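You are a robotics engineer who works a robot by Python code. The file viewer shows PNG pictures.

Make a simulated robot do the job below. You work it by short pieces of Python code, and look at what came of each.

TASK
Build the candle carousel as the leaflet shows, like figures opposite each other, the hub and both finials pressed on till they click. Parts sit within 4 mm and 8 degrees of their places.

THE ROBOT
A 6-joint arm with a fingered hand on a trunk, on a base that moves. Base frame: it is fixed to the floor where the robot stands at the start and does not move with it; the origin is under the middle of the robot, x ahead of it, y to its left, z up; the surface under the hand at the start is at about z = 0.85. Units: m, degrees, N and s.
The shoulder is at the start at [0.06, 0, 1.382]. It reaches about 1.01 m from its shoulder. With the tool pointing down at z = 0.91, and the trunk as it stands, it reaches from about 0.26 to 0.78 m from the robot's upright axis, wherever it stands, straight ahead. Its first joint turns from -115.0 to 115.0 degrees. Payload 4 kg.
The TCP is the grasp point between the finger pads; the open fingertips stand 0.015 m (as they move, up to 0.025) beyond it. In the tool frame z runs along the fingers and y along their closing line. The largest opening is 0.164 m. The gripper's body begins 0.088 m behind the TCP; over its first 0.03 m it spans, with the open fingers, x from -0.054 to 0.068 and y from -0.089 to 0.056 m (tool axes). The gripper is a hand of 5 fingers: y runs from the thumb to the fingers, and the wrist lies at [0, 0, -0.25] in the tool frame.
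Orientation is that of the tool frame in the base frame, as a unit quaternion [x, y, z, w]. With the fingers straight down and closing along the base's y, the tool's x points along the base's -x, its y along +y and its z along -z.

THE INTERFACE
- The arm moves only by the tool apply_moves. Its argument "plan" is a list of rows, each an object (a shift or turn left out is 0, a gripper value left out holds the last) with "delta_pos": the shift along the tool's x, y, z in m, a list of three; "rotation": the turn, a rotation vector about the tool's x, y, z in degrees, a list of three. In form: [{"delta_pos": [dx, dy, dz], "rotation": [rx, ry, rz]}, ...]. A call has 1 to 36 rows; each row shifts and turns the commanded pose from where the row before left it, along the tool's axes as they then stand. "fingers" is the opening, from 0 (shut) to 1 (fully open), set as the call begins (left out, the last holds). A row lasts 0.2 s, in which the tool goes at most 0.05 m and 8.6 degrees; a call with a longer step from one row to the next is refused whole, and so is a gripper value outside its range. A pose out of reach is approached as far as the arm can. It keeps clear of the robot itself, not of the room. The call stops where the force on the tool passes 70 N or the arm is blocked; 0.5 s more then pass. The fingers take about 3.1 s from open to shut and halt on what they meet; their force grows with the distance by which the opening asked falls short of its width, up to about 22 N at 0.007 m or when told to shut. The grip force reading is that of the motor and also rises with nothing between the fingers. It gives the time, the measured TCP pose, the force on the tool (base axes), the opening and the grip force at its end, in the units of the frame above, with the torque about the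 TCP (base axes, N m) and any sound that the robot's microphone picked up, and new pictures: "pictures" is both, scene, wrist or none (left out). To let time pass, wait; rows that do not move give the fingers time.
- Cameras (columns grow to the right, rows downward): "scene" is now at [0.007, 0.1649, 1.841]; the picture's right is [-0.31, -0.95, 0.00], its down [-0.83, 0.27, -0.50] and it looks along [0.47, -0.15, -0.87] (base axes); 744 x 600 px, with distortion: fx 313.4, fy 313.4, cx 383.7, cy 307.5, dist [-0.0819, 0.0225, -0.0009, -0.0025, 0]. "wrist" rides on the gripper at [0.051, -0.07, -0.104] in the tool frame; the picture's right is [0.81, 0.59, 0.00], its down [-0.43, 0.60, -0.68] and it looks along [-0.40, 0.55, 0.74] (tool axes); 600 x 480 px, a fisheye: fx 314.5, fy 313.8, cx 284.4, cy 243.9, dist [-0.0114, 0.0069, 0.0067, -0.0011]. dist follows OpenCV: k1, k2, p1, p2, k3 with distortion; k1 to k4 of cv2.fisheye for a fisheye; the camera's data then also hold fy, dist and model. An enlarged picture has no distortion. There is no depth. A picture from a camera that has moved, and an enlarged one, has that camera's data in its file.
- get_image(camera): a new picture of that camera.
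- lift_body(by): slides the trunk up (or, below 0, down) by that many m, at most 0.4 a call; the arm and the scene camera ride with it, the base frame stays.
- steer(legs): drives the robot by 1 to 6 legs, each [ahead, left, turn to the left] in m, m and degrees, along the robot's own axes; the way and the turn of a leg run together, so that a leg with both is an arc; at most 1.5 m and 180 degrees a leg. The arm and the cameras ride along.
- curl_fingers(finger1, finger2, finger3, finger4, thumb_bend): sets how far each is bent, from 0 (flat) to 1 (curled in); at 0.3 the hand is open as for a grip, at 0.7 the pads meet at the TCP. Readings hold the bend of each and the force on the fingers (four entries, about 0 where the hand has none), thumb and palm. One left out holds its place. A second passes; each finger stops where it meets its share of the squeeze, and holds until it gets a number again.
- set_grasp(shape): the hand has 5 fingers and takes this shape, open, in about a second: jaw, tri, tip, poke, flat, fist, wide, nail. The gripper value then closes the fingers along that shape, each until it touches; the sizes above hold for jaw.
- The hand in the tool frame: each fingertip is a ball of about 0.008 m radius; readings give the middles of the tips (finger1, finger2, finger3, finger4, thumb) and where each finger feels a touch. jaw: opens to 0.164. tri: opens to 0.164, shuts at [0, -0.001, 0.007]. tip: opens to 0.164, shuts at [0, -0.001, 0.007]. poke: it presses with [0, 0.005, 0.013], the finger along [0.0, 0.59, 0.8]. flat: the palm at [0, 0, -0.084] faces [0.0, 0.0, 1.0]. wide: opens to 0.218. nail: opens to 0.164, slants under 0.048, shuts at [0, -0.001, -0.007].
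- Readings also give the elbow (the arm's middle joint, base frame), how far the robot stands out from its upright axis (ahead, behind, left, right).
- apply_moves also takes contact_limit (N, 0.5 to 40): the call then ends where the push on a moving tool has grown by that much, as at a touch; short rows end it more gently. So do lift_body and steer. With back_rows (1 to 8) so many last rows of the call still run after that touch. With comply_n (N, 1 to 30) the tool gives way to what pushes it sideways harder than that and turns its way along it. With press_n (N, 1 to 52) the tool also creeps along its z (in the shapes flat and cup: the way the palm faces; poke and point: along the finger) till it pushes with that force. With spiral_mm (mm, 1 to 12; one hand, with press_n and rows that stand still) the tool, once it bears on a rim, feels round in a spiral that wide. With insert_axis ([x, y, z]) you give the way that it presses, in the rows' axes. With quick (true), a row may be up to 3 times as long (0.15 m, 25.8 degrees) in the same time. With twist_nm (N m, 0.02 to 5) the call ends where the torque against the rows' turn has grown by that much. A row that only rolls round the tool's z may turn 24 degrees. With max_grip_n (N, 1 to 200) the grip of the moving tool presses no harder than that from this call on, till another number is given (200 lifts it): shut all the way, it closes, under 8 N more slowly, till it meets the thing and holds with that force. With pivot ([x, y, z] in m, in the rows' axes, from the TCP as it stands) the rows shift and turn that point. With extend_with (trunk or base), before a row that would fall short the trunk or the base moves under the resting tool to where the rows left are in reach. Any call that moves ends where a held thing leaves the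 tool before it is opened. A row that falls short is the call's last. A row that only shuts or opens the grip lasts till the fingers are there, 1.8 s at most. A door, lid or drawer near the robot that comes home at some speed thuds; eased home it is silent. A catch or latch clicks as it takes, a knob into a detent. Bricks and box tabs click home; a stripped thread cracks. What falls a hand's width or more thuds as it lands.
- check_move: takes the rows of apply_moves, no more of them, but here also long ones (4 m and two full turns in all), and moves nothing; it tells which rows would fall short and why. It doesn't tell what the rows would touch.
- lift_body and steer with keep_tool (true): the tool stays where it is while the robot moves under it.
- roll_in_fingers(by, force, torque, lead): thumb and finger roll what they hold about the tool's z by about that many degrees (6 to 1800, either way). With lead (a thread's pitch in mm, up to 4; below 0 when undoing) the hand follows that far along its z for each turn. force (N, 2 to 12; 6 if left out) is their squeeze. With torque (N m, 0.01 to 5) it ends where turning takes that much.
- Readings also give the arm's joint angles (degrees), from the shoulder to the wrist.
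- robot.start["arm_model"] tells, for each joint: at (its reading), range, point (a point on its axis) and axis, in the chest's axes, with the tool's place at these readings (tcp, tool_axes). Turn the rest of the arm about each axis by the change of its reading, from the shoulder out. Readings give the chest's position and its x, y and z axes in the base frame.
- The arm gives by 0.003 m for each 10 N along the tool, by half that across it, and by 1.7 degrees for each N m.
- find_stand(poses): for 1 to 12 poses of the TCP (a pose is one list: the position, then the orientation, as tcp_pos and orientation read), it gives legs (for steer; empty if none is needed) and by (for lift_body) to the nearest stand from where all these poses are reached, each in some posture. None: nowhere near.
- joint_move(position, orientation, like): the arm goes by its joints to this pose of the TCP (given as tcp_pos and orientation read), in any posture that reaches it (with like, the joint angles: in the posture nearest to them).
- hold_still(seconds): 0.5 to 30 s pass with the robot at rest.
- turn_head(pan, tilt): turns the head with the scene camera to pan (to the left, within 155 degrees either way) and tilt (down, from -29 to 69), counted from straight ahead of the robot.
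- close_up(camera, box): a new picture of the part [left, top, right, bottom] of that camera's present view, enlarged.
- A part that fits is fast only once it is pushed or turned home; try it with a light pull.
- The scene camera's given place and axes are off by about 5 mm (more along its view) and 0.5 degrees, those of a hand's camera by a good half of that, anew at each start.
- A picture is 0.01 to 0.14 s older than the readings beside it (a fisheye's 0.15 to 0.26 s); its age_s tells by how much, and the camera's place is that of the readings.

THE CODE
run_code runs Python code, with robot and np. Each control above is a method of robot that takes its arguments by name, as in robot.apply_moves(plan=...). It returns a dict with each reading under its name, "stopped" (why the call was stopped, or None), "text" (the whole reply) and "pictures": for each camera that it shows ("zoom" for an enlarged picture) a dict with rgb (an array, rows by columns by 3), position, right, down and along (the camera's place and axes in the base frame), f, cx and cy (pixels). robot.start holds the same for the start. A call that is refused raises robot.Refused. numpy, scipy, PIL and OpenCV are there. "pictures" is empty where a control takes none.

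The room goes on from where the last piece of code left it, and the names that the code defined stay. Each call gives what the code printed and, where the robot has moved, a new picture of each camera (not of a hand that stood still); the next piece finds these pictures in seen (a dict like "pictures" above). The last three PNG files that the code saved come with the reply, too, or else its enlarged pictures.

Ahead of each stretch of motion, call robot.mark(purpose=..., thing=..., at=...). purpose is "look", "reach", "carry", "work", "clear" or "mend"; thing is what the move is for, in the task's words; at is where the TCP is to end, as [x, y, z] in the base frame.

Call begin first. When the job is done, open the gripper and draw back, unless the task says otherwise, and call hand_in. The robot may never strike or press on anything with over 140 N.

Request:
begin()

```text
The code runs in /workdir/runs/start0.
clock: 0.0
tcp_pos: [0.4678, -0.1881, 1.1988]
orientation: [0.001, 1.0, 0.0, -0.001]
contact_force: [-0.1, -0.3, -0.6]
ft_torque: [0.0, 0.03, -0.01]
opening: 0.1642
grasp_force: 0.1
shape: jaw
bend: [0.3, 0.3, 0.3, 0.3, 0.3]
finger forces: [0.0, 0.1, 0.0, 0.1, 0.1, 0.0]
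fingertips: [[0.0849, -0.0279, 0.0069], [0.0534, 0.0734, 0.0074], [-0.0526, 0.073, 0.0075], [-0.0842, -0.0281, 0.0069], [0.0003, -0.0901, 0.0076]]
joint angles: [24.9, 16.4, 0.0, 119.1, 0.0, 44.6, -114.8]
elbow: [0.1823, -0.0581, 1.7091]
trunk travel left (down, up): [-0.91, 0.08]
robot x, y, heading: [0.0022, -0.0002, 0.1]
stands out: [0.565, 0.308, 0.308, 0.308]
chest position: [0.0018, 0.0012, 1.3813]
chest axes: [[1.0, 0.0, -0.0011], [0.0, 1.0, -0.0002], [0.0011, 0.0002, 1.0]]
head pan, tilt: [-17.8, 60.1]
at 0 s; pictures: scene, wrist
```

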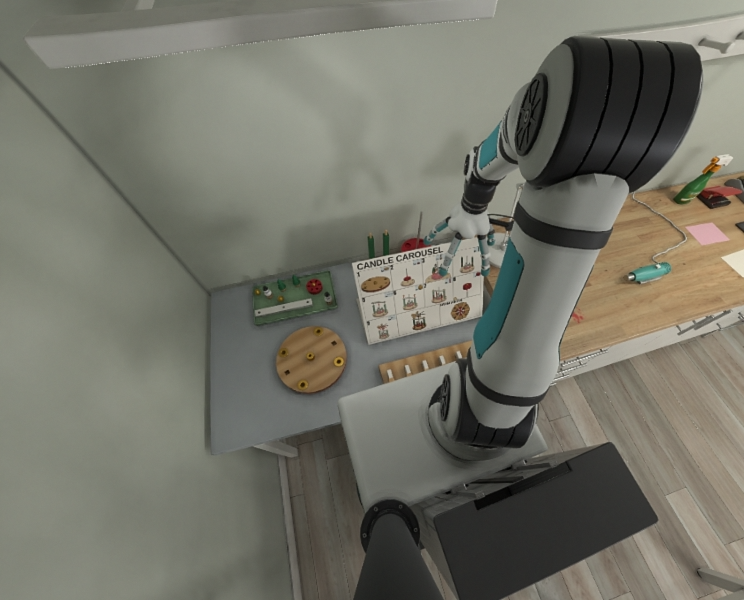

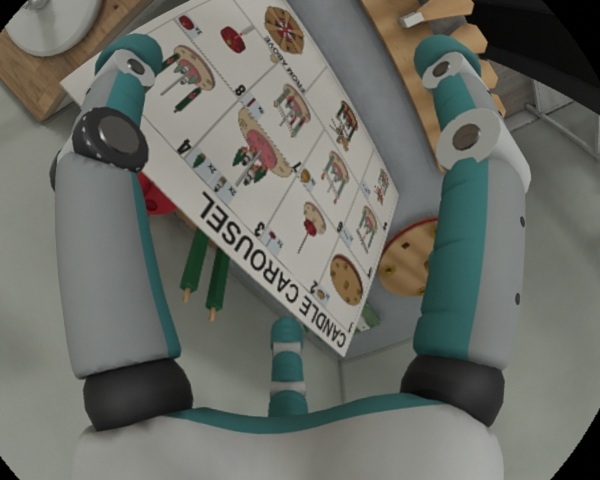

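```python
print(robot.start.keys())
print(robot.start['arm_model'])
for k,v in robot.start['pictures'].items():
    print(k,{a:b for a,b in v.items() if a!='rgb'})
from PIL import Image
def zoom(cam,box,name):
    r=robot.close_up(camera=cam,box=box)
    p=r['pictures']['zoom']
    Image.fromarray(p['rgb']).save(name)
    return p
z1=zoom('scene',[345,235,495,350],'z1.png')
z2=zoom('scene',[240,255,360,335],'z2.png')
z3=zoom('scene',[265,315,365,400],'z3.png')
print({a:b for a,b in z1.items() if a!='rgb'}, z1['rgb'].shape)
```

```text
dict_keys(['stopped', 'text', 'clock', 'tcp_pos', 'orientation', 'contact_force', 'ft_torque', 'opening', 'grasp_force', 'shape', 'bend', 'finger forces', 'fingertips', 'joint angles', 'elbow', 'trunk travel left (down, up)', 'robot x, y, heading', 'stands out', 'chest position', 'chest axes', 'head pan, tilt', 'pictures', 'arm_model'])
{'at': [24.87, 16.37, 0.0, 119.06, -0.02, 44.56, -114.83], 'range': [[-112.0, 112.0], [-18.0, 155.0], [0.0, 0.0], [2.0, 147.0], [-164.0, 164.0], [-81.0, 81.0], [-172.0, 172.0]], 'point': [[0.0586, -0.0002, -0.0996], [0.0585, -0.0003, 0.0004], [0.0855, -0.0128, 0.102], [0.1823, -0.0578, 0.328], [0.2899, -0.1077, 0.2633], [0.4651, -0.1888, 0.0676], [0.4652, -0.1888, -0.0024]], 'axis': [[0.0011, 0.0002, -1.0], [0.4205, 0.9073, 0.0006], [0.0, 0.0, 0.0], [0.4205, 0.9073, 0.0006], [0.6374, -0.295, -0.7118], [0.4202, 0.9074, 0.0003], [0.001, -0.0001, -1.0]], 'slides': [False, False, False, False, False, False, False], 'tcp': [0.4654, -0.1888, -0.1824], 'tool_axes': [[-1.0, 0.0003, -0.001], [0.0003, 1.0, -0.0001], [0.001, -0.0001, -1.0]]}
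scene {'position': array([0.007 , 0.1649, 1.841 ]), 'right': array([-3.06e-01, -9.52e-01,  5.00e-04]), 'down': array([-0.8256,  0.2651, -0.498 ]), 'along': array([ 0.474 , -0.1528, -0.8672]), 'f': 313.4, 'cx': 383.7, 'cy': 307.5, 'fy': 313.4, 'dist': array([-0.0819,  0.0225, -0.0009, -0.0025,  0.    ]), 'model': 'radial', 'age_s': 0.034}
wrist {'position': array([ 0.4174, -0.2585,  1.3027]), 'right': array([-8.090e-01,  5.877e-01, -3.000e-04]), 'down': array([0.4327, 0.5962, 0.6761]), 'along': array([ 0.3976,  0.547 , -0.7367]), 'f': 314.5, 'cx': 284.4, 'cy': 243.9, 'fy': 313.8, 'dist': array([-0.0114,  0.0069,  0.0067, -0.0011]), 'model': 'fisheye', 'age_s': 0.164}
{'position': array([0.007 , 0.1649, 1.841 ]), 'right': array([-3.06e-01, -9.52e-01,  5.00e-04]), 'down': array([-0.8256,  0.2651, -0.498 ]), 'along': array([ 0.474 , -0.1528, -0.8672]), 'f': 1532.7, 'cx': 189.9, 'cy': 376.0, 'age_s': 0.034} (603, 744, 3)
at 0 s; pictures: z1.png, z2.png, z3.png
```

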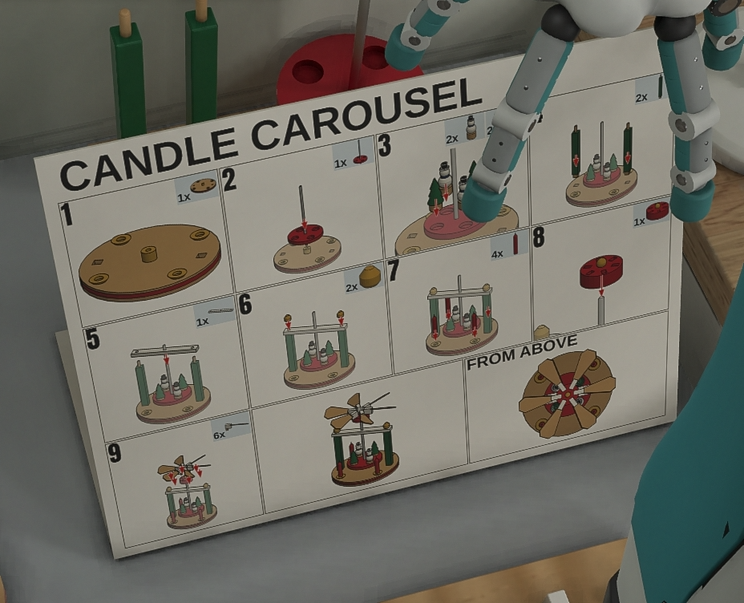

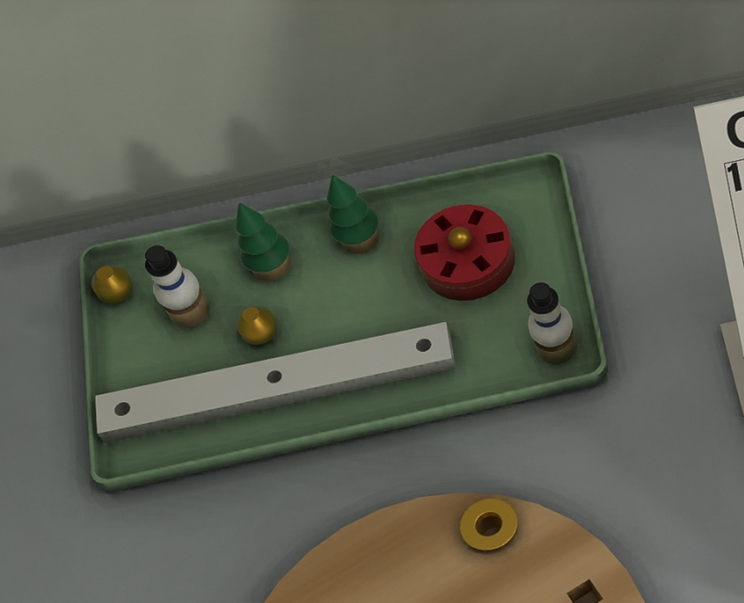

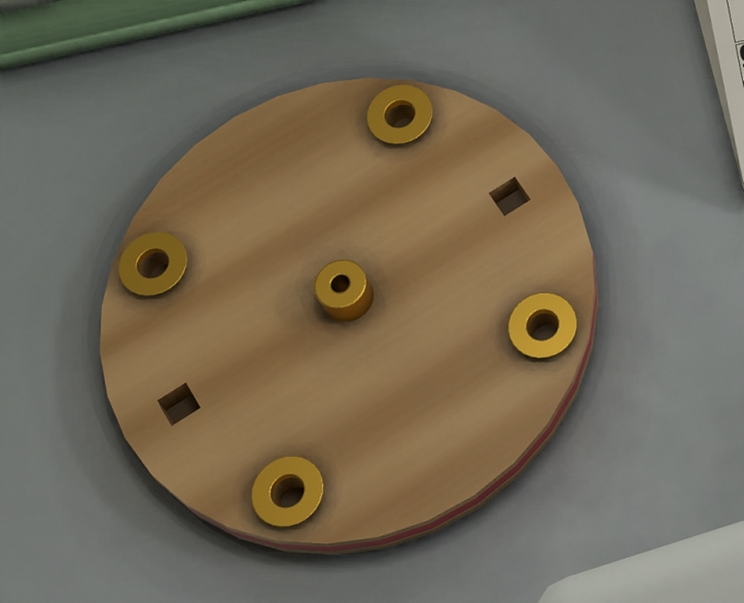

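```python
z1=zoom('scene',[352,255,422,311],'z1.png')
z2=zoom('scene',[418,248,488,304],'z2.png')
z3=zoom('scene',[358,290,428,346],'z3.png')
```

```text
at 0 s; pictures: z1.png, z2.png, z3.png
```

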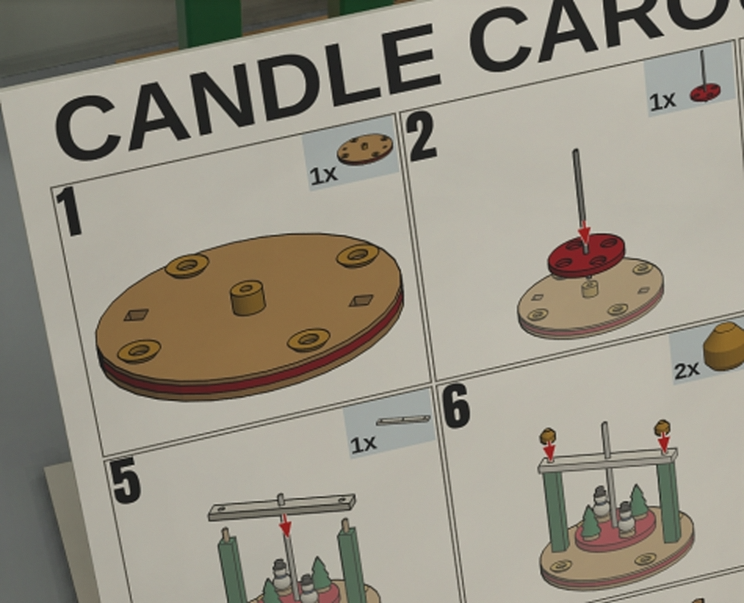

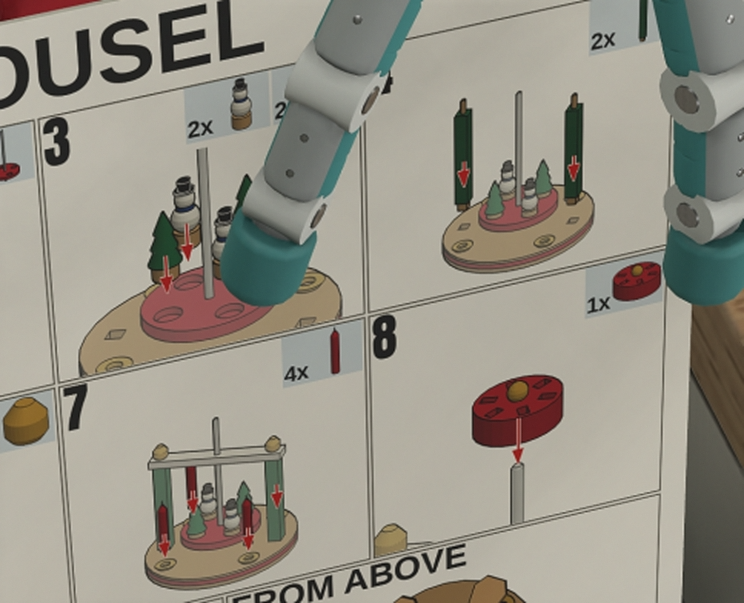

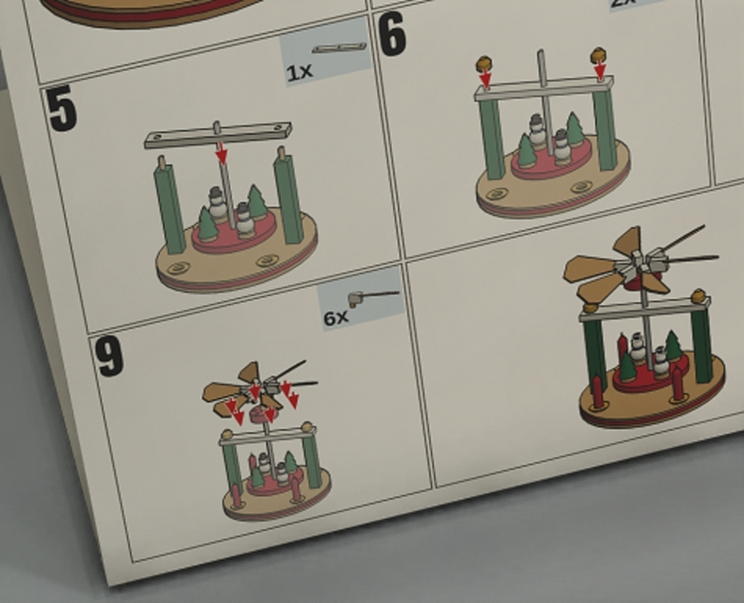

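```python
z1=zoom('scene',[418,282,488,338],'z1.png')
z2=zoom('wrist',[140,20,340,180],'z2.png')
z3=zoom('wrist',[220,100,420,260],'z3.png')
```

```text
at 0 s; pictures: z1.png, z2.png, z3.png
```

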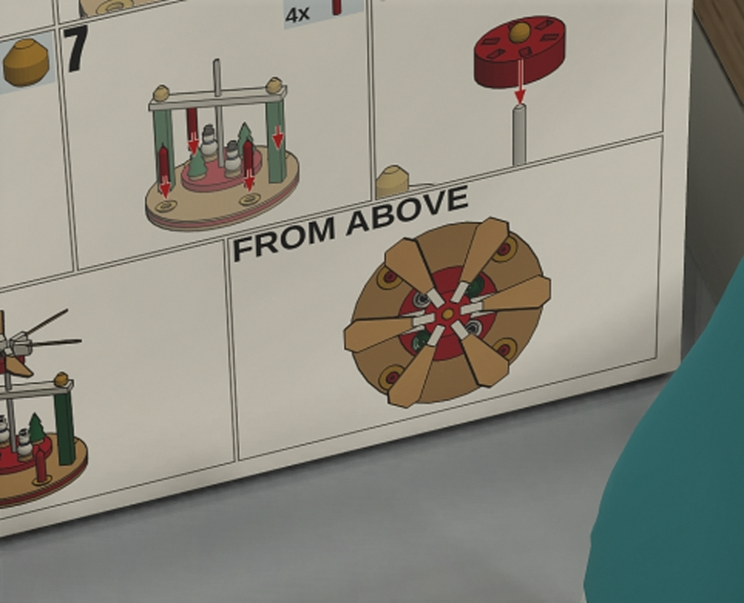

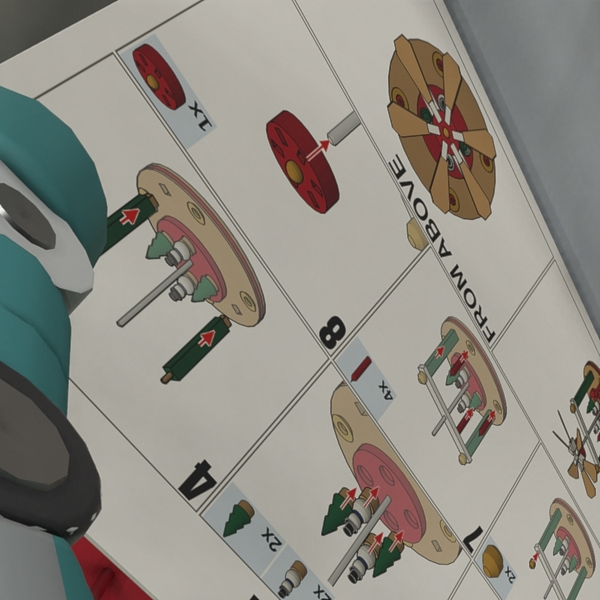

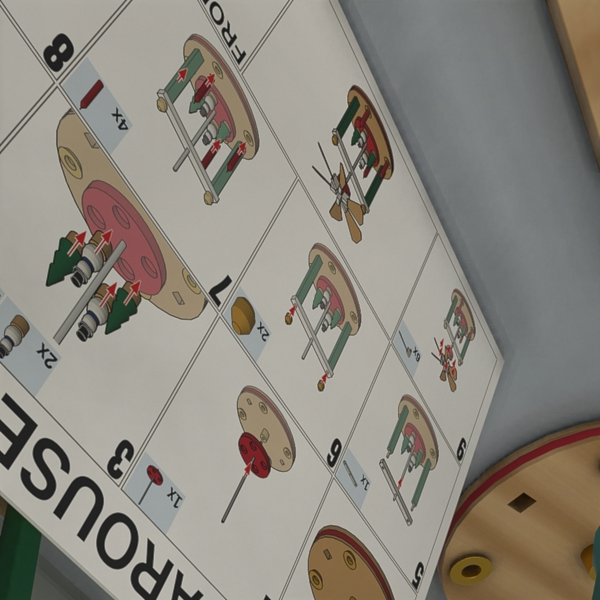

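```python
z1=zoom('scene',[350,195,460,280],'z1.png')
z2=zoom('scene',[370,325,490,400],'z2.png')
z3=zoom('wrist',[350,0,550,170],'z3.png')
```

```text
at 0 s; pictures: z1.png, z2.png, z3.png
```

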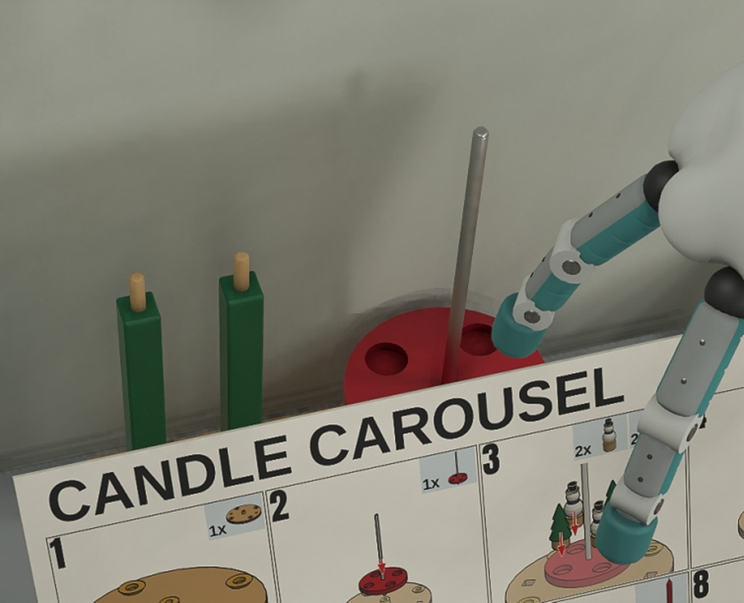

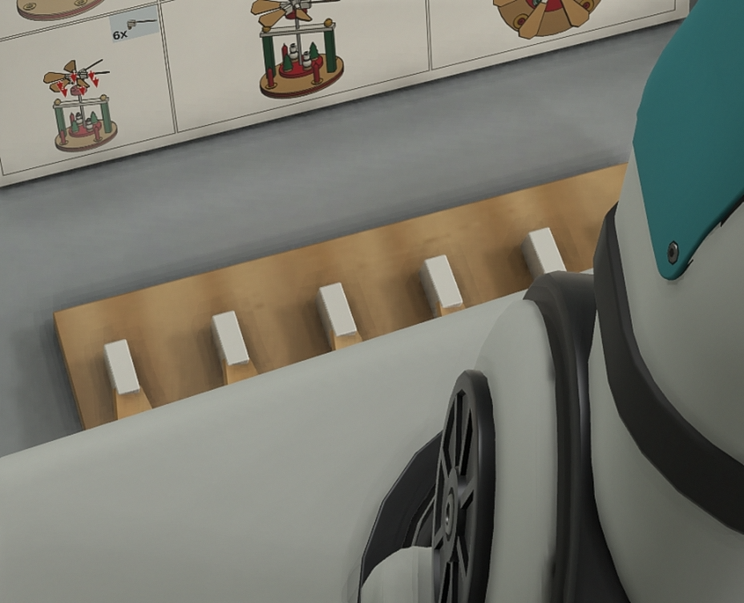

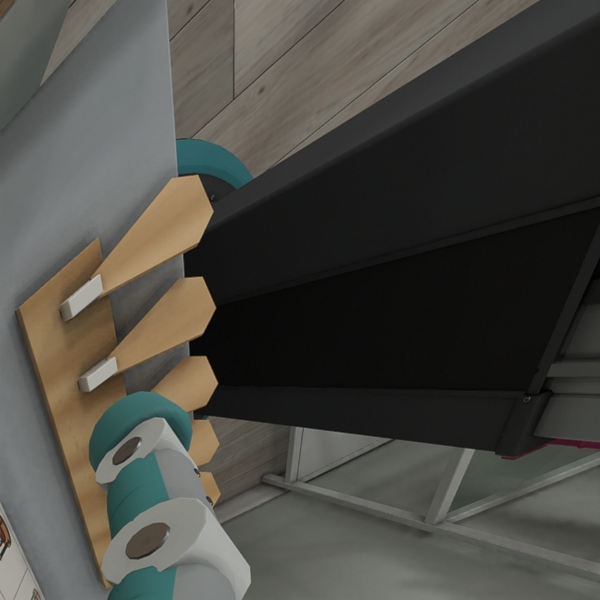

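```python
z1=zoom('wrist',[110,150,290,340],'z1.png')
z2=zoom('scene',[450,160,600,290],'z2.png')
z3=zoom('scene',[520,230,680,380],'z3.png')
```

```text
at 0 s; pictures: z1.png, z2.png, z3.png
```

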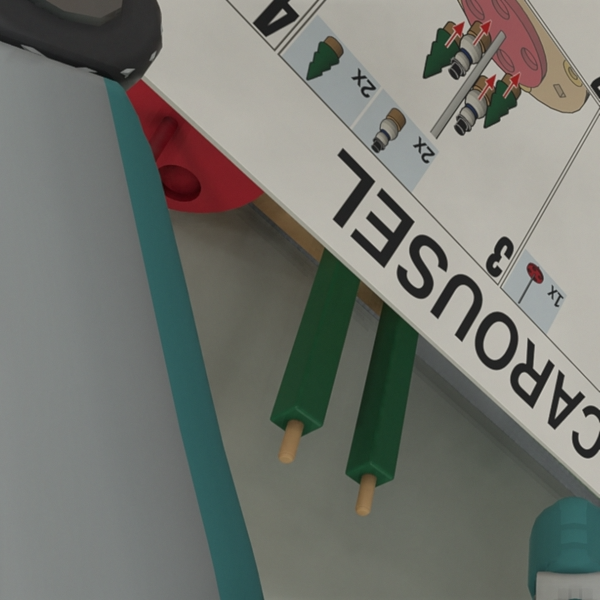

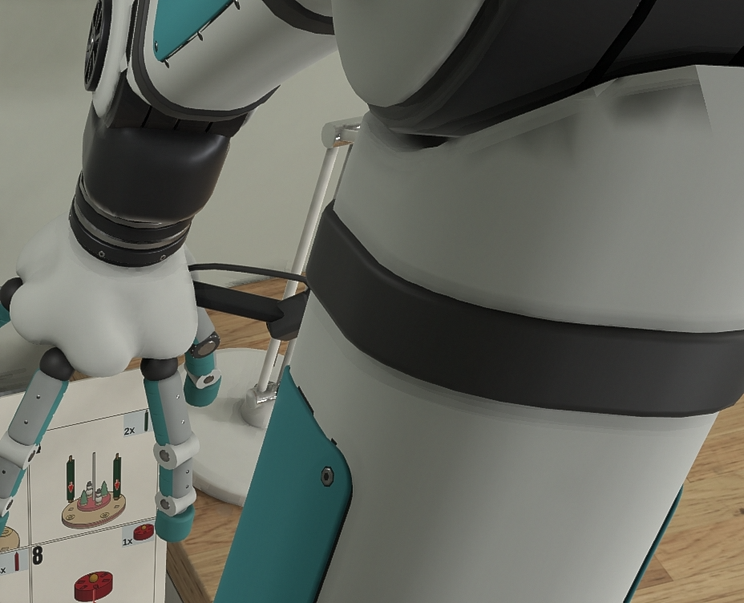

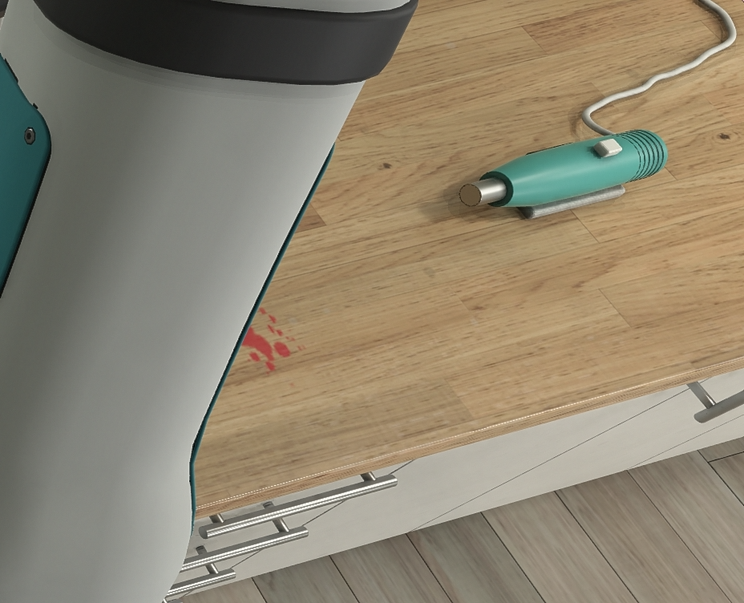

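```python
import cv2, pickle
from scipy.spatial.transform import Rotation as Rot
from scipy.optimize import least_squares
np.set_printoptions(precision=4,suppress=True,linewidth=160)
def camR(p): 
    M=np.array([p['right'],p['down'],p['along']],float).T
    U,S,Vt=np.linalg.svd(M); return U@Vt
def ray(p,u,v):
    fy=p.get('fy',p['f'])
    K=np.array([[p['f'],0,p['cx']],[0,fy,p['cy']],[0,0,1.]])
    pt=np.array([[[u,v]]],float)
    if p.get('model')=='fisheye': x,y=cv2.fisheye.undistortPoints(pt,K,np.array(p['dist'],float))[0,0]
    elif p.get('model')=='radial': x,y=cv2.undistortPointsIter(pt,K,np.array(p['dist'],float),None,None,(3,100,1e-10))[0,0]
    else: x,y=(u-p['cx'])/p['f'],(v-p['cy'])/fy
    d=camR(p)@np.array([x,y,1.]); return np.array(p['position'],float),d/np.linalg.norm(d)
def proj(p,X):
    X=np.atleast_2d(X).astype(float)
    c=(X-np.array(p['position']))@camR(p)
    fy=p.get('fy',p['f'])
    K=np.array([[p['f'],0,p['cx']],[0,fy,p['cy']],[0,0,1.]])
    if p.get('model')=='fisheye':
        r=np.hypot(c[:,0],c[:,1]); th=np.arctan2(r,c[:,2]); k=p['dist']
        td=th*(1+k[0]*th**2+k[1]*th**4+k[2]*th**6+k[3]*th**8)
        o=np.c_[p['f']*td*c[:,0]/r+p['cx'],fy*td*c[:,1]/r+p['cy']]
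    elif p.get('model')=='radial': o=cv2.projectPoints(c,np.zeros(3),np.zeros(3),K,np.array(p['dist'],float))[0][:,0]
    else: o=np.c_[p['f']*c[:,0]/c[:,2]+p['cx'],fy*c[:,1]/c[:,2]+p['cy']]
    return o if len(o)>1 else o[0]
def atz(p,u,v,z):
    o,d=ray(p,u,v); return o+d*(z-o[2])/d[2]
def tri(*obs):
    A=np.zeros((3,3));b=np.zeros(3);rs=[]
    for p,u,v in obs:
        o,d=ray(p,u,v);M=np.eye(3)-np.outer(d,d);A+=M;b+=M@o;rs.append((o,M))
    X=np.linalg.solve(A,b); return X,[round(float(np.linalg.norm(M@(X-o))),4) for o,M in rs]
S0=robot.start['pictures']['scene'];W0=robot.start['pictures']['wrist']
zs_stand=robot.close_up(camera='scene',box=[350,195,460,280])['pictures']['zoom']
zw_stand=robot.close_up(camera='wrist',box=[110,150,290,340])['pictures']['zoom']
zs_tray=robot.close_up(camera='scene',box=[240,255,360,335])['pictures']['zoom']
zs_base=robot.close_up(camera='scene',box=[265,315,365,400])['pictures']['zoom']
zs_leaf=robot.close_up(camera='scene',box=[345,235,495,350])['pictures']['zoom']
zs_rack=robot.close_up(camera='scene',box=[370,325,490,400])['pictures']['zoom']
zw_rack=robot.close_up(camera='wrist',box=[350,0,550,170])['pictures']['zoom']
zw_leaf=robot.close_up(camera='wrist',box=[220,100,420,260])['pictures']['zoom']
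print('post L top',tri((zs_stand,137,275),(zw_stand,363,511)))
print('post R top',tri((zs_stand,241,256),(zw_stand,287,458)))
print('post L sh',tri((zs_stand,138,309),(zw_stand,369,475)))
print('post R sh',tri((zs_stand,241,285),(zw_stand,296,421)))
print('hole',tri((zs_stand,386,358),(zw_stand,180,183)))
print('leaf TL',tri((zs_leaf,34,157),(W0,344,357)))
print('leaf BL',tri((zs_leaf,115,559),(zw_leaf,503,359)))
print('cup',tri((zs_base,399,113),(zw_leaf,470,570)))
print('sq',tri((zs_base,509,196),(zw_leaf,521,502)))
print('rack blade5',tri((zs_rack,540,231),(zw_rack,81,384)))
for n,(u,v) in dict(c1=(399,113),c2=(152,263),c3=(287,491),c4=(542,325),s1=(509,196),s2=(179,404),ctr=(340,283)).items(): print(n,atz(zs_base,u,v,0.87))
for n,(u,v) in dict(f1=(111,285),f2=(257,326),h1=(122,408),h2=(274,377),h3=(423,345),hub=(461,240),sn1=(189,310),sn2=(556,347),t1=(271,268),t2=(359,240)).items(): print(n,atz(zs_tray,u,v,0.865))
print(atz(S0,211,453,.85),atz(S0,210,290,.85),atz(S0,340,425,.85))
```

```text
post L top (array([ 0.7206, -0.0183,  1.059 ]), [0.001, 0.001])
post R top (array([ 0.7166, -0.0716,  1.0597]), [0.0007, 0.0007])
post L sh (array([ 0.7211, -0.018 ,  1.0357]), [0.0001, 0.0001])
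post R sh (array([ 0.7175, -0.0721,  1.0376]), [0.0009, 0.0009])
hole (array([ 0.7396, -0.167 ,  0.9262]), [0.0002, 0.0002])
leaf TL (array([0.5695, 0.0801, 1.1217]), [0.0004, 0.0004])
leaf BL (array([0.4222, 0.0873, 0.8631]), [0.0032, 0.0032])
cup (array([0.5128, 0.2364, 0.883 ]), [0.0022, 0.0022])
sq (array([0.4565, 0.1961, 0.8783]), [0.0027, 0.0027])
rack blade5 (array([ 0.2978, -0.1769,  0.8949]), [0.0062, 0.0062])
c1 [0.5172 0.2368 0.87  ]
c2 [0.4757 0.3644 0.87  ]
c3 [0.3481 0.3234 0.87  ]
c4 [0.3892 0.1958 0.87  ]
s1 [0.4575 0.1955 0.87  ]
s2 [0.4031 0.3631 0.87  ]
ctr [0.4386 0.2816 0.87  ]
f1 [0.7469 0.4216 0.865 ]
f2 [0.6906 0.3417 0.865 ]
h1 [0.6585 0.4252 0.865 ]
h2 [0.6522 0.3374 0.865 ]
h3 [0.6471 0.2496 0.865 ]
hub [0.7144 0.213  0.865 ]
sn1 [0.7145 0.379  0.865 ]
sn2 [0.6216 0.1745 0.865 ]
t1 [0.7296 0.3274 0.865 ]
t2 [0.7336 0.2727 0.865 ]
[0.2309 0.6286 0.85  ] [0.8264 0.6023 0.85  ] [0.1978 0.2418 0.85  ]
at 0 s; pictures: 022_zoom.png, 023_zoom.png, 024_zoom.png
```

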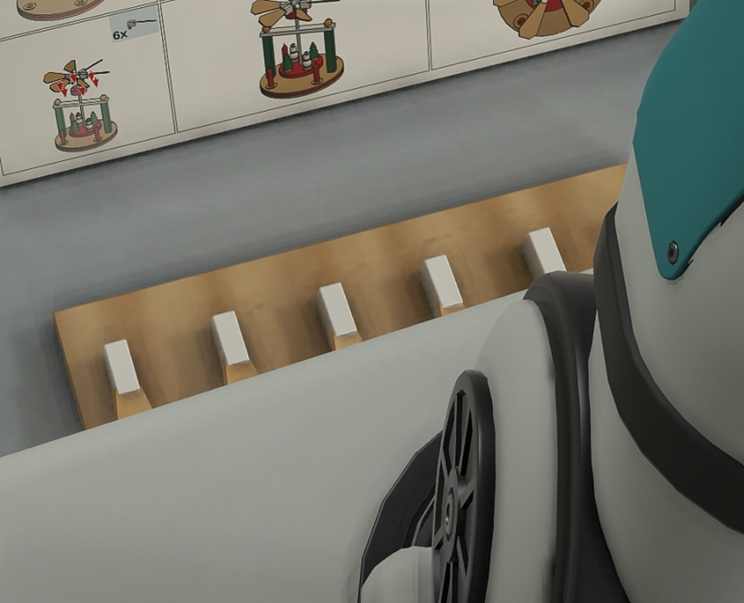

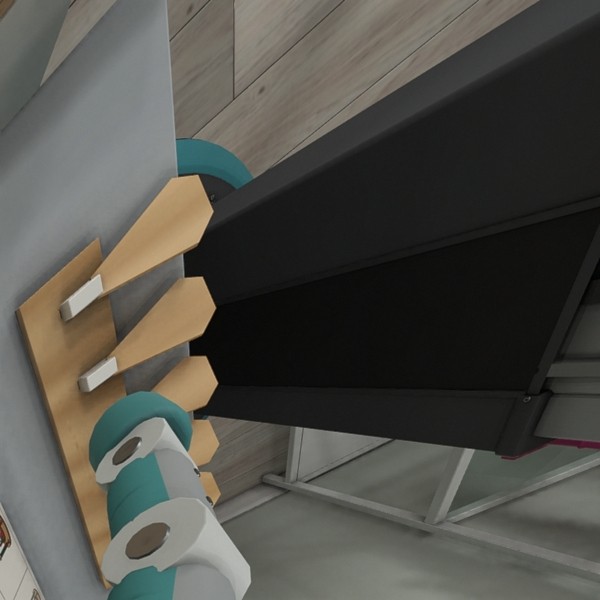

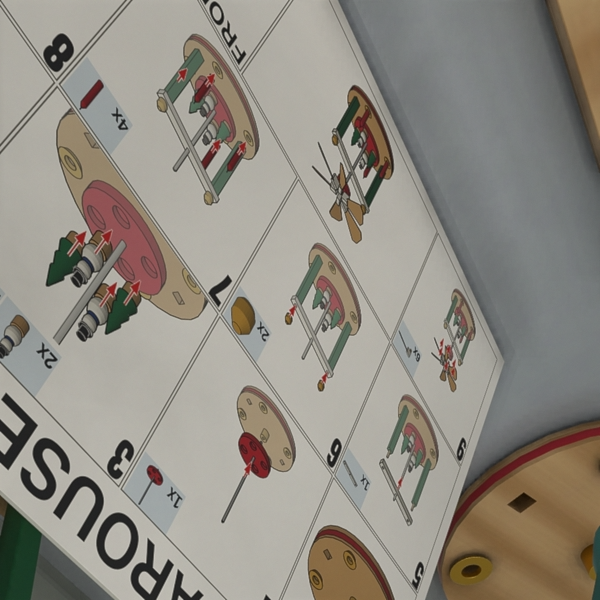

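```python
z1=zoom('scene',[0,0,200,120],'z1.png')
z2=zoom('scene',[380,0,560,100],'z2.png')
z3=zoom('scene',[400,180,520,290],'z3.png')
def atx(p,u,v,x):
    o,d=ray(p,u,v); return o+d*(x-o[0])/d[0]
for uv in [(28,40),(50,68),(300,38),(300,8),(495,17),(497,0)]:
    print(uv,[atx(S0,*uv,x) for x in (0.82,0.75,0.7,0.62)])
print(atx(zs_stand,481,131,0.715), atx(zs_stand,451,375,0.715))
print([atz(S0,u,v,.85) for u,v in [(210,290),(280,276),(340,264)]])
```

```text
(28, 40) [array([0.82  , 0.5494, 1.6288]), array([0.75  , 0.5163, 1.6471]), array([0.7   , 0.4926, 1.6601]), array([0.62  , 0.4548, 1.681 ])]
(50, 68) [array([0.82  , 0.5518, 1.5906]), array([0.75  , 0.5185, 1.6122]), array([0.7   , 0.4947, 1.6276]), array([0.62  , 0.4566, 1.6522])]
(300, 38) [array([0.82  , 0.0859, 1.5826]), array([0.75  , 0.0927, 1.6048]), array([0.7   , 0.0976, 1.6207]), array([0.62  , 0.1053, 1.6462])]
(300, 8) [array([0.82  , 0.0752, 1.6308]), array([0.75  , 0.0829, 1.6489]), array([0.7   , 0.0884, 1.6618]), array([0.62  , 0.0972, 1.6825])]
(495, 17) [array([ 0.82  , -0.3748,  1.5816]), array([ 0.75  , -0.3283,  1.6039]), array([ 0.7   , -0.2951,  1.6199]), array([ 0.62  , -0.242 ,  1.6454])]
(497, 0) [array([ 0.82  , -0.3698,  1.6124]), array([ 0.75  , -0.3238,  1.6321]), array([ 0.7   , -0.2909,  1.6462]), array([ 0.62  , -0.2383,  1.6687])]
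[ 0.715  -0.1946  1.1092] [ 0.715  -0.197   0.9279]
[array([0.8264, 0.6023, 0.85  ]), array([0.807 , 0.3318, 0.85  ]), array([0.7913, 0.0945, 0.85  ])]
at 0 s; pictures: z1.png, z2.png, z3.png
```

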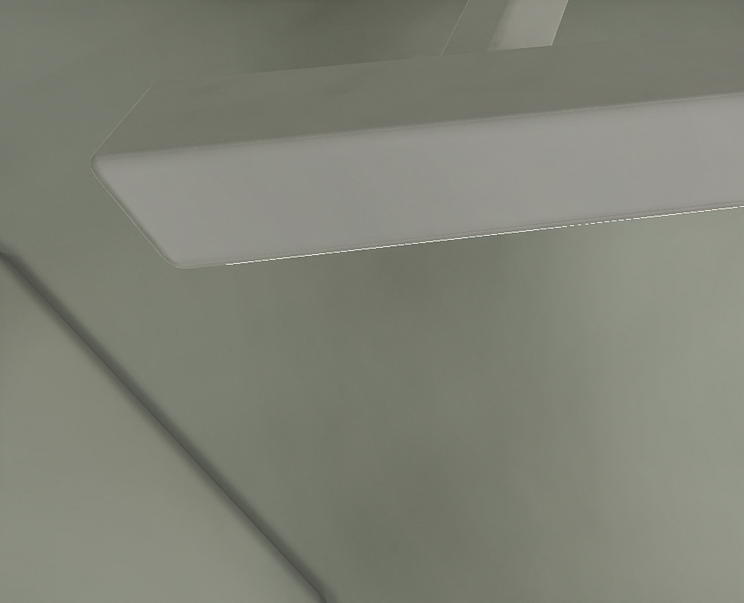

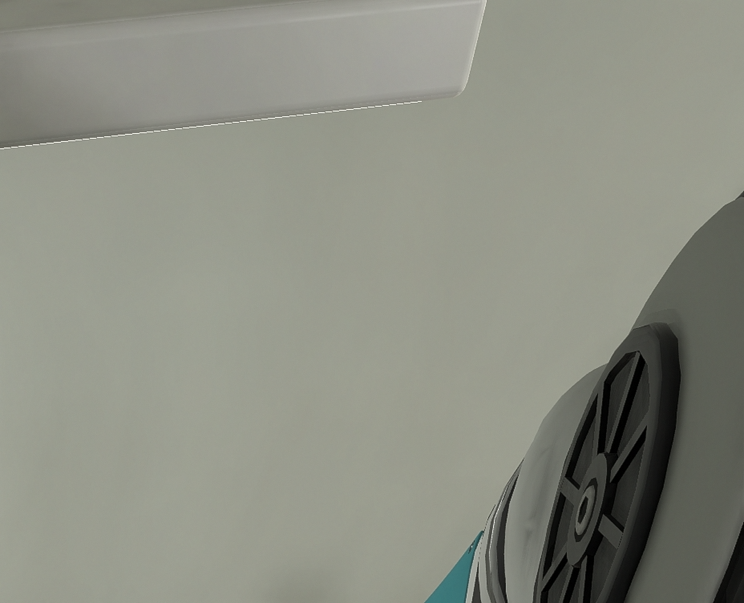

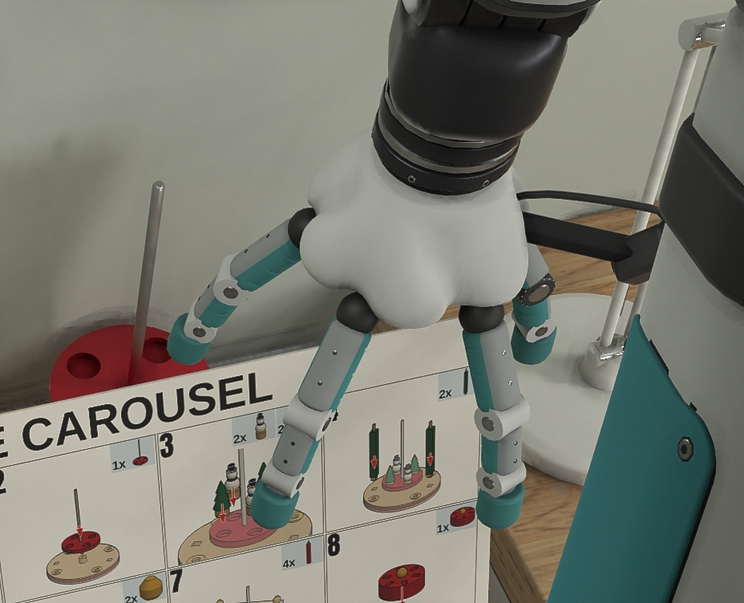

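```python
zw_c=zoom('wrist',[300,290,420,410],'z1.png')
zs_c=zoom('scene',[150,220,280,330],'z2.png')
zs_f=zoom('scene',[190,400,340,520],'z3.png')
```

```text
at 0 s; pictures: z1.png, z2.png, z3.png
```

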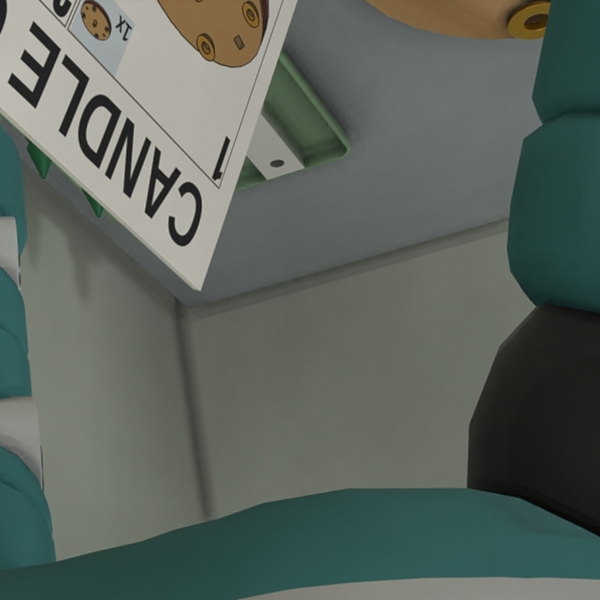

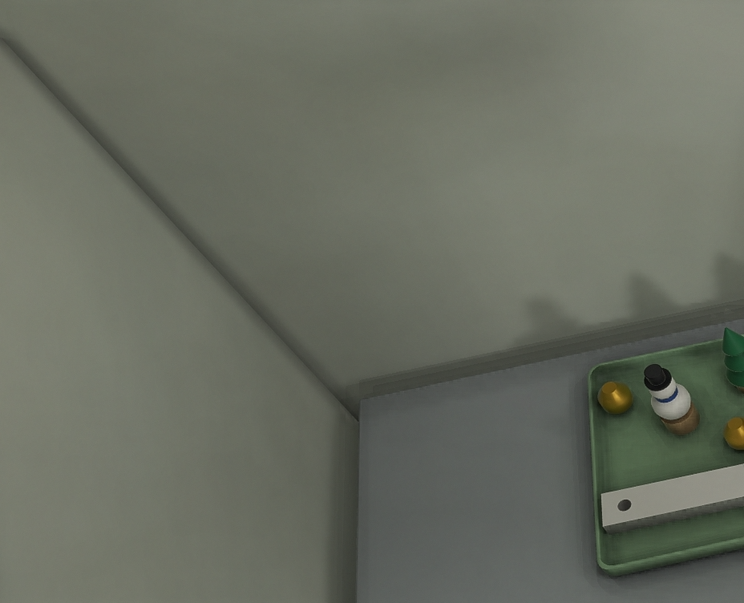

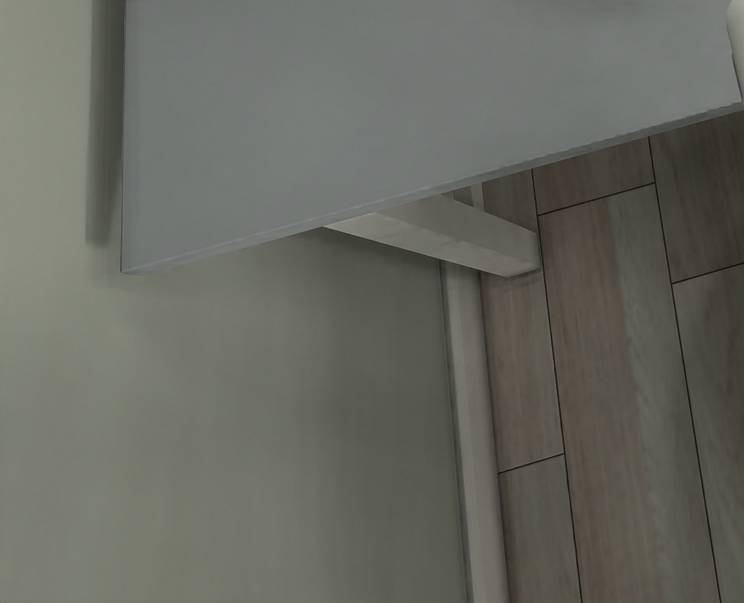

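```python
print('table corner',tri((zs_c,361,399),(zw_c,191,307)))
print('beam hole1',tri((zs_tray,122,408),(zw_c,277,163)))
print('tray corner',tri((zs_tray,97,487),(zw_c,349,150)))
def line2(p,a,b):
    o,d1=ray(p,*a);_,d2=ray(p,*b);n=np.cross(d1,d2);return o,n/np.linalg.norm(n)
o1,n1=line2(zs_c,(5,40),(340,402));o2,n2=line2(zw_c,(181,320),(208,510))
print(n1,n2)
for z in(0.9,1.2):
    print(np.linalg.solve(np.array([n1[:2],n2[:2]]),[n1@o1-n1[2]*z,n2@o2-n2[2]*z]))
print('table back',atz(zs_c,361,399,.85),atz(zs_c,740,320,.85),atz(zs_tray,690,112,.85),atz(zs_tray,5,248,.85))
print('table front',atz(zs_f,123,271,.85),atz(zs_f,740,103,.85),atz(zw_rack,177,180,.85),atz(zw_rack,166,5,.85))
print('leg',atz(zs_f,540,268,0),atz(zs_f,507,277,0),'skirting',atz(zs_f,498,473,0))
print('leaflet',atz(zs_leaf,115,559,.85),atz(zs_leaf,676,424,.85),atz(zs_leaf,55,332,.85))
print('rack',atz(zs_rack,55,313,.865),atz(zs_rack,625,165,.865),atz(zw_rack,18,308,.865),atz(zw_rack,100,238,.865))
print('blade tip',atz(zw_rack,214,211,.89))
```

```text
table corner (array([0.8081, 0.5952, 0.8567]), [0.0007, 0.0007])
beam hole1 (array([0.6554, 0.4235, 0.8723]), [0.0015, 0.0015])
tray corner (array([0.6136, 0.4452, 0.866 ]), [0.0031, 0.0031])
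[-0.4853  0.8743 -0.0008] [ 0.9053 -0.4247  0.0014]
[0.8307 0.6212]
[0.8302 0.6212]
table back [0.8127 0.5979 0.85  ] [0.7991 0.3303 0.85  ] [0.7786 0.0518 0.85  ] [0.8062 0.4854 0.85  ]
table front [0.2268 0.628  0.85  ] [0.2061 0.238  0.85  ] [ 0.1866 -0.2395  0.85  ] [ 0.1823 -0.3169  0.85  ]
leg [0.2708 0.5651 0.    ] [0.2731 0.603  0.    ] skirting [0.0845 0.6436 0.    ]
leaflet [0.4245 0.0851 0.85  ] [ 0.4012 -0.3364  0.85  ] [0.6166 0.0759 0.85  ]
rack [0.3391 0.0737 0.865 ] [ 0.324  -0.2537  0.865 ] [ 0.324  -0.2526  0.865 ] [ 0.2511 -0.2477  0.865 ]
blade tip [ 0.1862 -0.2096  0.89  ]
at 0 s; pictures: none, as the robot has not moved
```

```python
from scipy.spatial.transform import Slerp
from scipy.ndimage import gaussian_filter1d
ST={'r':robot.start}
LOG=[]
def upd(r):
    ST['r']=r; LOG.append({k:v for k,v in r.items() if k!='pictures'}); return r
def cur():
    r=ST['r']; return np.array(r['tcp_pos'],float),Rot.from_quat(r['orientation'])
RD=Rot.from_matrix(np.diag([-1.,1,-1]))
def ori(yaw,tilt=0,taz=0):
    # fingers down, turned by yaw about z; wrist then leaned by tilt toward azimuth taz
    a=np.radians(taz); ax=np.array([-np.sin(a),np.cos(a),0])
    return Rot.from_rotvec(ax*np.radians(tilt))*Rot.from_euler('z',yaw,degrees=True)*RD
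def mkpath(wps,v=0.22,w=38,blend=0.03,acc=0.5,start=None):
    p0,R0=start if start is not None else cur()
    P=[p0];Rs=[R0]
    for q in wps:
        P.append(np.array(q[0],float));Rs.append(q[1] if len(q)>1 and q[1] is not None else Rs[-1])
    T=[0]
    for i in range(1,len(P)):
        vv=wps[i-1][2] if len(wps[i-1])>2 else v
        T.append(T[-1]+max(np.linalg.norm(P[i]-P[i-1])/vv,np.degrees((Rs[i-1].inv()*Rs[i]).magnitude())/w,1e-3))
    dt=0.01;pad=acc
    t=np.arange(-pad,T[-1]+pad+dt,dt);tc=np.clip(t,0,T[-1])
    PP=np.array([np.interp(tc,T,np.array(P)[:,k]) for k in range(3)]).T
    Q=Slerp(T,Rot.concatenate(Rs))(tc).as_quat()
    for i in range(1,len(Q)):
        if Q[i]@Q[i-1]<0:Q[i]*=-1
    sg=acc/3/dt
    PP=gaussian_filter1d(PP,sg,axis=0,mode='nearest',truncate=3);Q=gaussian_filter1d(Q,sg,axis=0,mode='nearest',truncate=3)
    t0,t1=-pad*0.55,T[-1]+pad*0.55
    n=int(np.ceil((t1-t0)/0.2));ts=np.linspace(t0,t1,n+1)[1:]
    idx=np.clip(np.round((ts+pad)/dt).astype(int),0,len(t)-1)
    out=[(PP[i],Rot.from_quat(Q[i])) for i in idx];out[-1]=(P[-1],Rs[-1])
    return (p0,R0),out
def torows(st,path):
    p,R=st;rows=[]
    for q,S in path:
        rows.append({'delta_pos':[float(x) for x in R.inv().apply(q-p)],'rotation':[float(x) for x in np.degrees((R.inv()*S).as_rotvec())]});p,R=q,S
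    return rows
KEYS=['stopped','tcp_pos','contact_force','ft_torque','opening','grasp_force','finger forces','joint angles']
def show(r,full=False):
    if full: print(r['text']);return
    R=Rot.from_quat(r['orientation']);z=R.apply([0,0,1]);y=R.apply([0,1,0])
    print({k:(np.round(r[k],4).tolist() if k!='stopped' else r[k]) for k in KEYS if k in r},'z',z,'yaw',round(np.degrees(np.arctan2(y[1],y[0]))-90,2))
    known=set(robot.start.keys())
    ex={k:v for k,v in r.items() if k not in known}
    if ex: print('  extra',ex)
    for l in r['text'].split('\n'):
        if ':' not in l or l.split(':')[0] not in r: 
            if l.strip() and not l.startswith('at '): print('  >',l)
def chk(wps,**k):
    st,path=mkpath(wps,**k);rows=torows(st,path)
    print(len(rows),'rows',robot.check_move(plan=rows[:36])['text'])
def go(wps,v=0.22,w=38,acc=0.5,extra=0,quiet=False,**kw):
    st,path=mkpath(wps,v=v,w=w,acc=acc);rows=torows(st,path)+[{'delta_pos':[0,0,0],'rotation':[0,0,0]}]*extra
    assert len(rows)<=36,len(rows)
    r=upd(robot.apply_moves(plan=rows,**kw))
    if not quiet:
        show(r);p,R=cur();print('  err mm',(p-path[-1][0])*1000,'deg',np.degrees((R*path[-1][1].inv()).as_rotvec()))
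    return r
PIC={}
def snap(name,cam='wrist',box=None,save=True):
    if box is None: p=robot.get_image(camera=cam)['pictures'][cam]
    else: p=robot.close_up(camera=cam,box=[int(round(b)) for b in box])['pictures']['zoom']
    p=dict(p);p['cam']=cam;p['tcp']=cur();p['chest']=(ST['r']['chest position'],ST['r']['chest axes'],ST['r']['head pan, tilt']);PIC[name]=p
    if save: Image.fromarray(p['rgb']).save(name+'.png')
    return p
for n,p in dict(zs_stand=zs_stand,zw_stand=zw_stand,zs_tray=zs_tray,zs_base=zs_base,zs_leaf=zs_leaf,zs_rack=zs_rack,zw_rack=zw_rack,zw_leaf=zw_leaf,zw_c=zw_c,zs_c=zs_c,S0=S0,W0=W0).items():
    p=dict(p);p['cam']='wrist' if n[:2] in('zw','W0') else 'scene';p['tcp']=cur();PIC[n]=p
wp=[([0.60,-0.192,1.195],ori(0)),([0.70,-0.195,1.165],ori(0))]
chk(wp,v=0.12)
robot.mark(purpose='reach',thing='rotor (turntable with shaft)',at=[0.70,-0.195,1.165])
r=go(wp,v=0.12,fingers=0.3)
show(r,True)
```

```text
13 rows every row is in reach
fingertips at the last pose, as now bent (base frame): [[0.614, -0.223, 1.158], [0.646, -0.122, 1.158], [0.752, -0.122, 1.158], [0.784, -0.223, 1.158], [0.699, -0.285, 1.158]]
{'stopped': None, 'tcp_pos': [0.6995, -0.1962, 1.1649], 'contact_force': [-0.3, -0.6, -0.5], 'ft_torque': [-0.01, -0.03, -0.01], 'opening': 0.0489, 'grasp_force': 0.1, 'finger forces': [0.1, 0.0, 0.0, 0.0, 0.0, 0.0], 'joint angles': [17.1, 49.8, 0.0, 69.3, 0.0, 60.9, -107.1]} z [-0.002  0.    -1.   ] yaw -0.11
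  extra {"joints allow a turn about the tool's z of": [280.0, -60.0]}
  err mm [-0.5 -1.2 -0.1] deg [ 0.      0.1146 -0.1146]
clock: 3.6
tcp_pos: [0.6995, -0.1962, 1.1649]
orientation: [0.001, 1.0, 0.0, -0.001]
contact_force: [-0.3, -0.6, -0.5]
ft_torque: [-0.01, -0.03, -0.01]
opening: 0.0489
grasp_force: 0.1
shape: jaw
bend: [0.58, 0.58, 0.58, 0.58, 0.58]
finger forces: [0.1, 0.0, 0.0, 0.0, 0.0, 0.0]
fingertips: [[0.031, -0.01, 0.006], [0.0186, 0.0265, 0.0056], [-0.0182, 0.0261, 0.0065], [-0.0311, -0.01, 0.0057], [0.0005, -0.0335, 0.0063]]
joint angles: [17.1, 49.8, 0.0, 69.3, 0.0, 60.9, -107.1]
elbow: [0.343, -0.0878, 1.5804]
joints allow a turn about the tool's z of: [280.0, -60.0]
trunk travel left (down, up): [-0.91, 0.08]
robot x, y, heading: [0.0022, -0.0002, 0.1]
stands out: [0.772, 0.308, 0.308, 0.308]
chest position: [0.0023, -0.0005, 1.3815]
chest axes: [[1.0, 0.0, -0.002], [0.0, 1.0, -0.0001], [0.002, 0.0001, 1.0]]
head pan, tilt: [-17.8, 60.1]
at 4 s; pictures: scene, wrist
```

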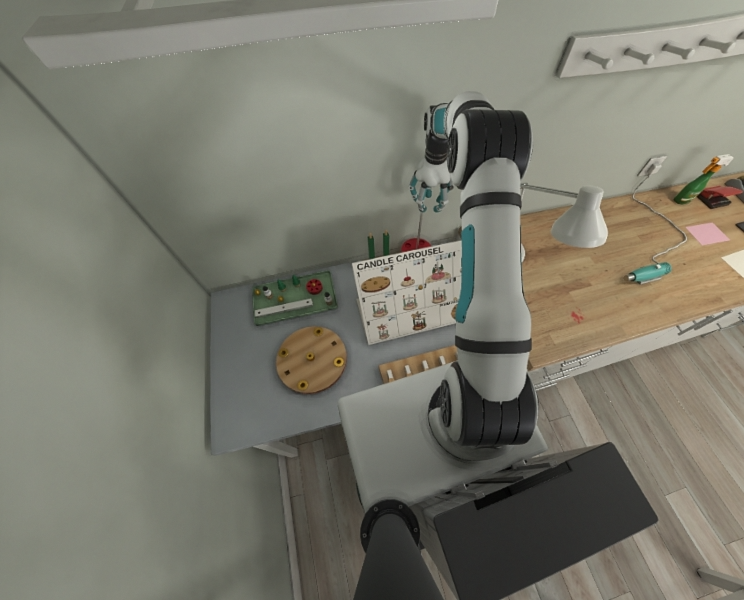

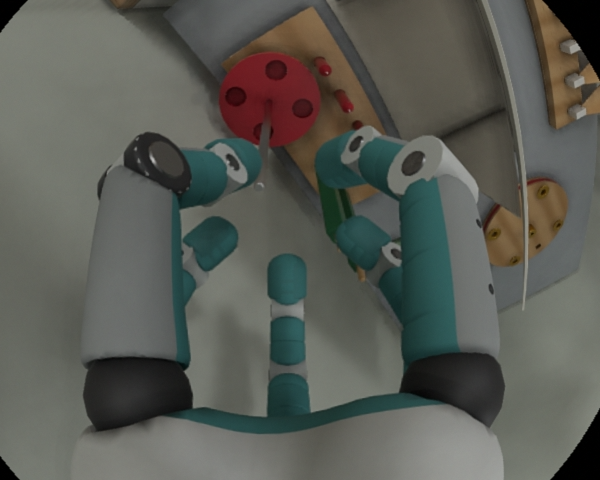

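```python
snap('W1',save=False)
snap('w1a','wrist',[200,30,400,220])
snap('w1b','wrist',[470,160,590,280])
snap('s1a','scene',[390,160,470,255])
```

```text
at 4 s; pictures: w1a.png, w1b.png, s1a.png
```

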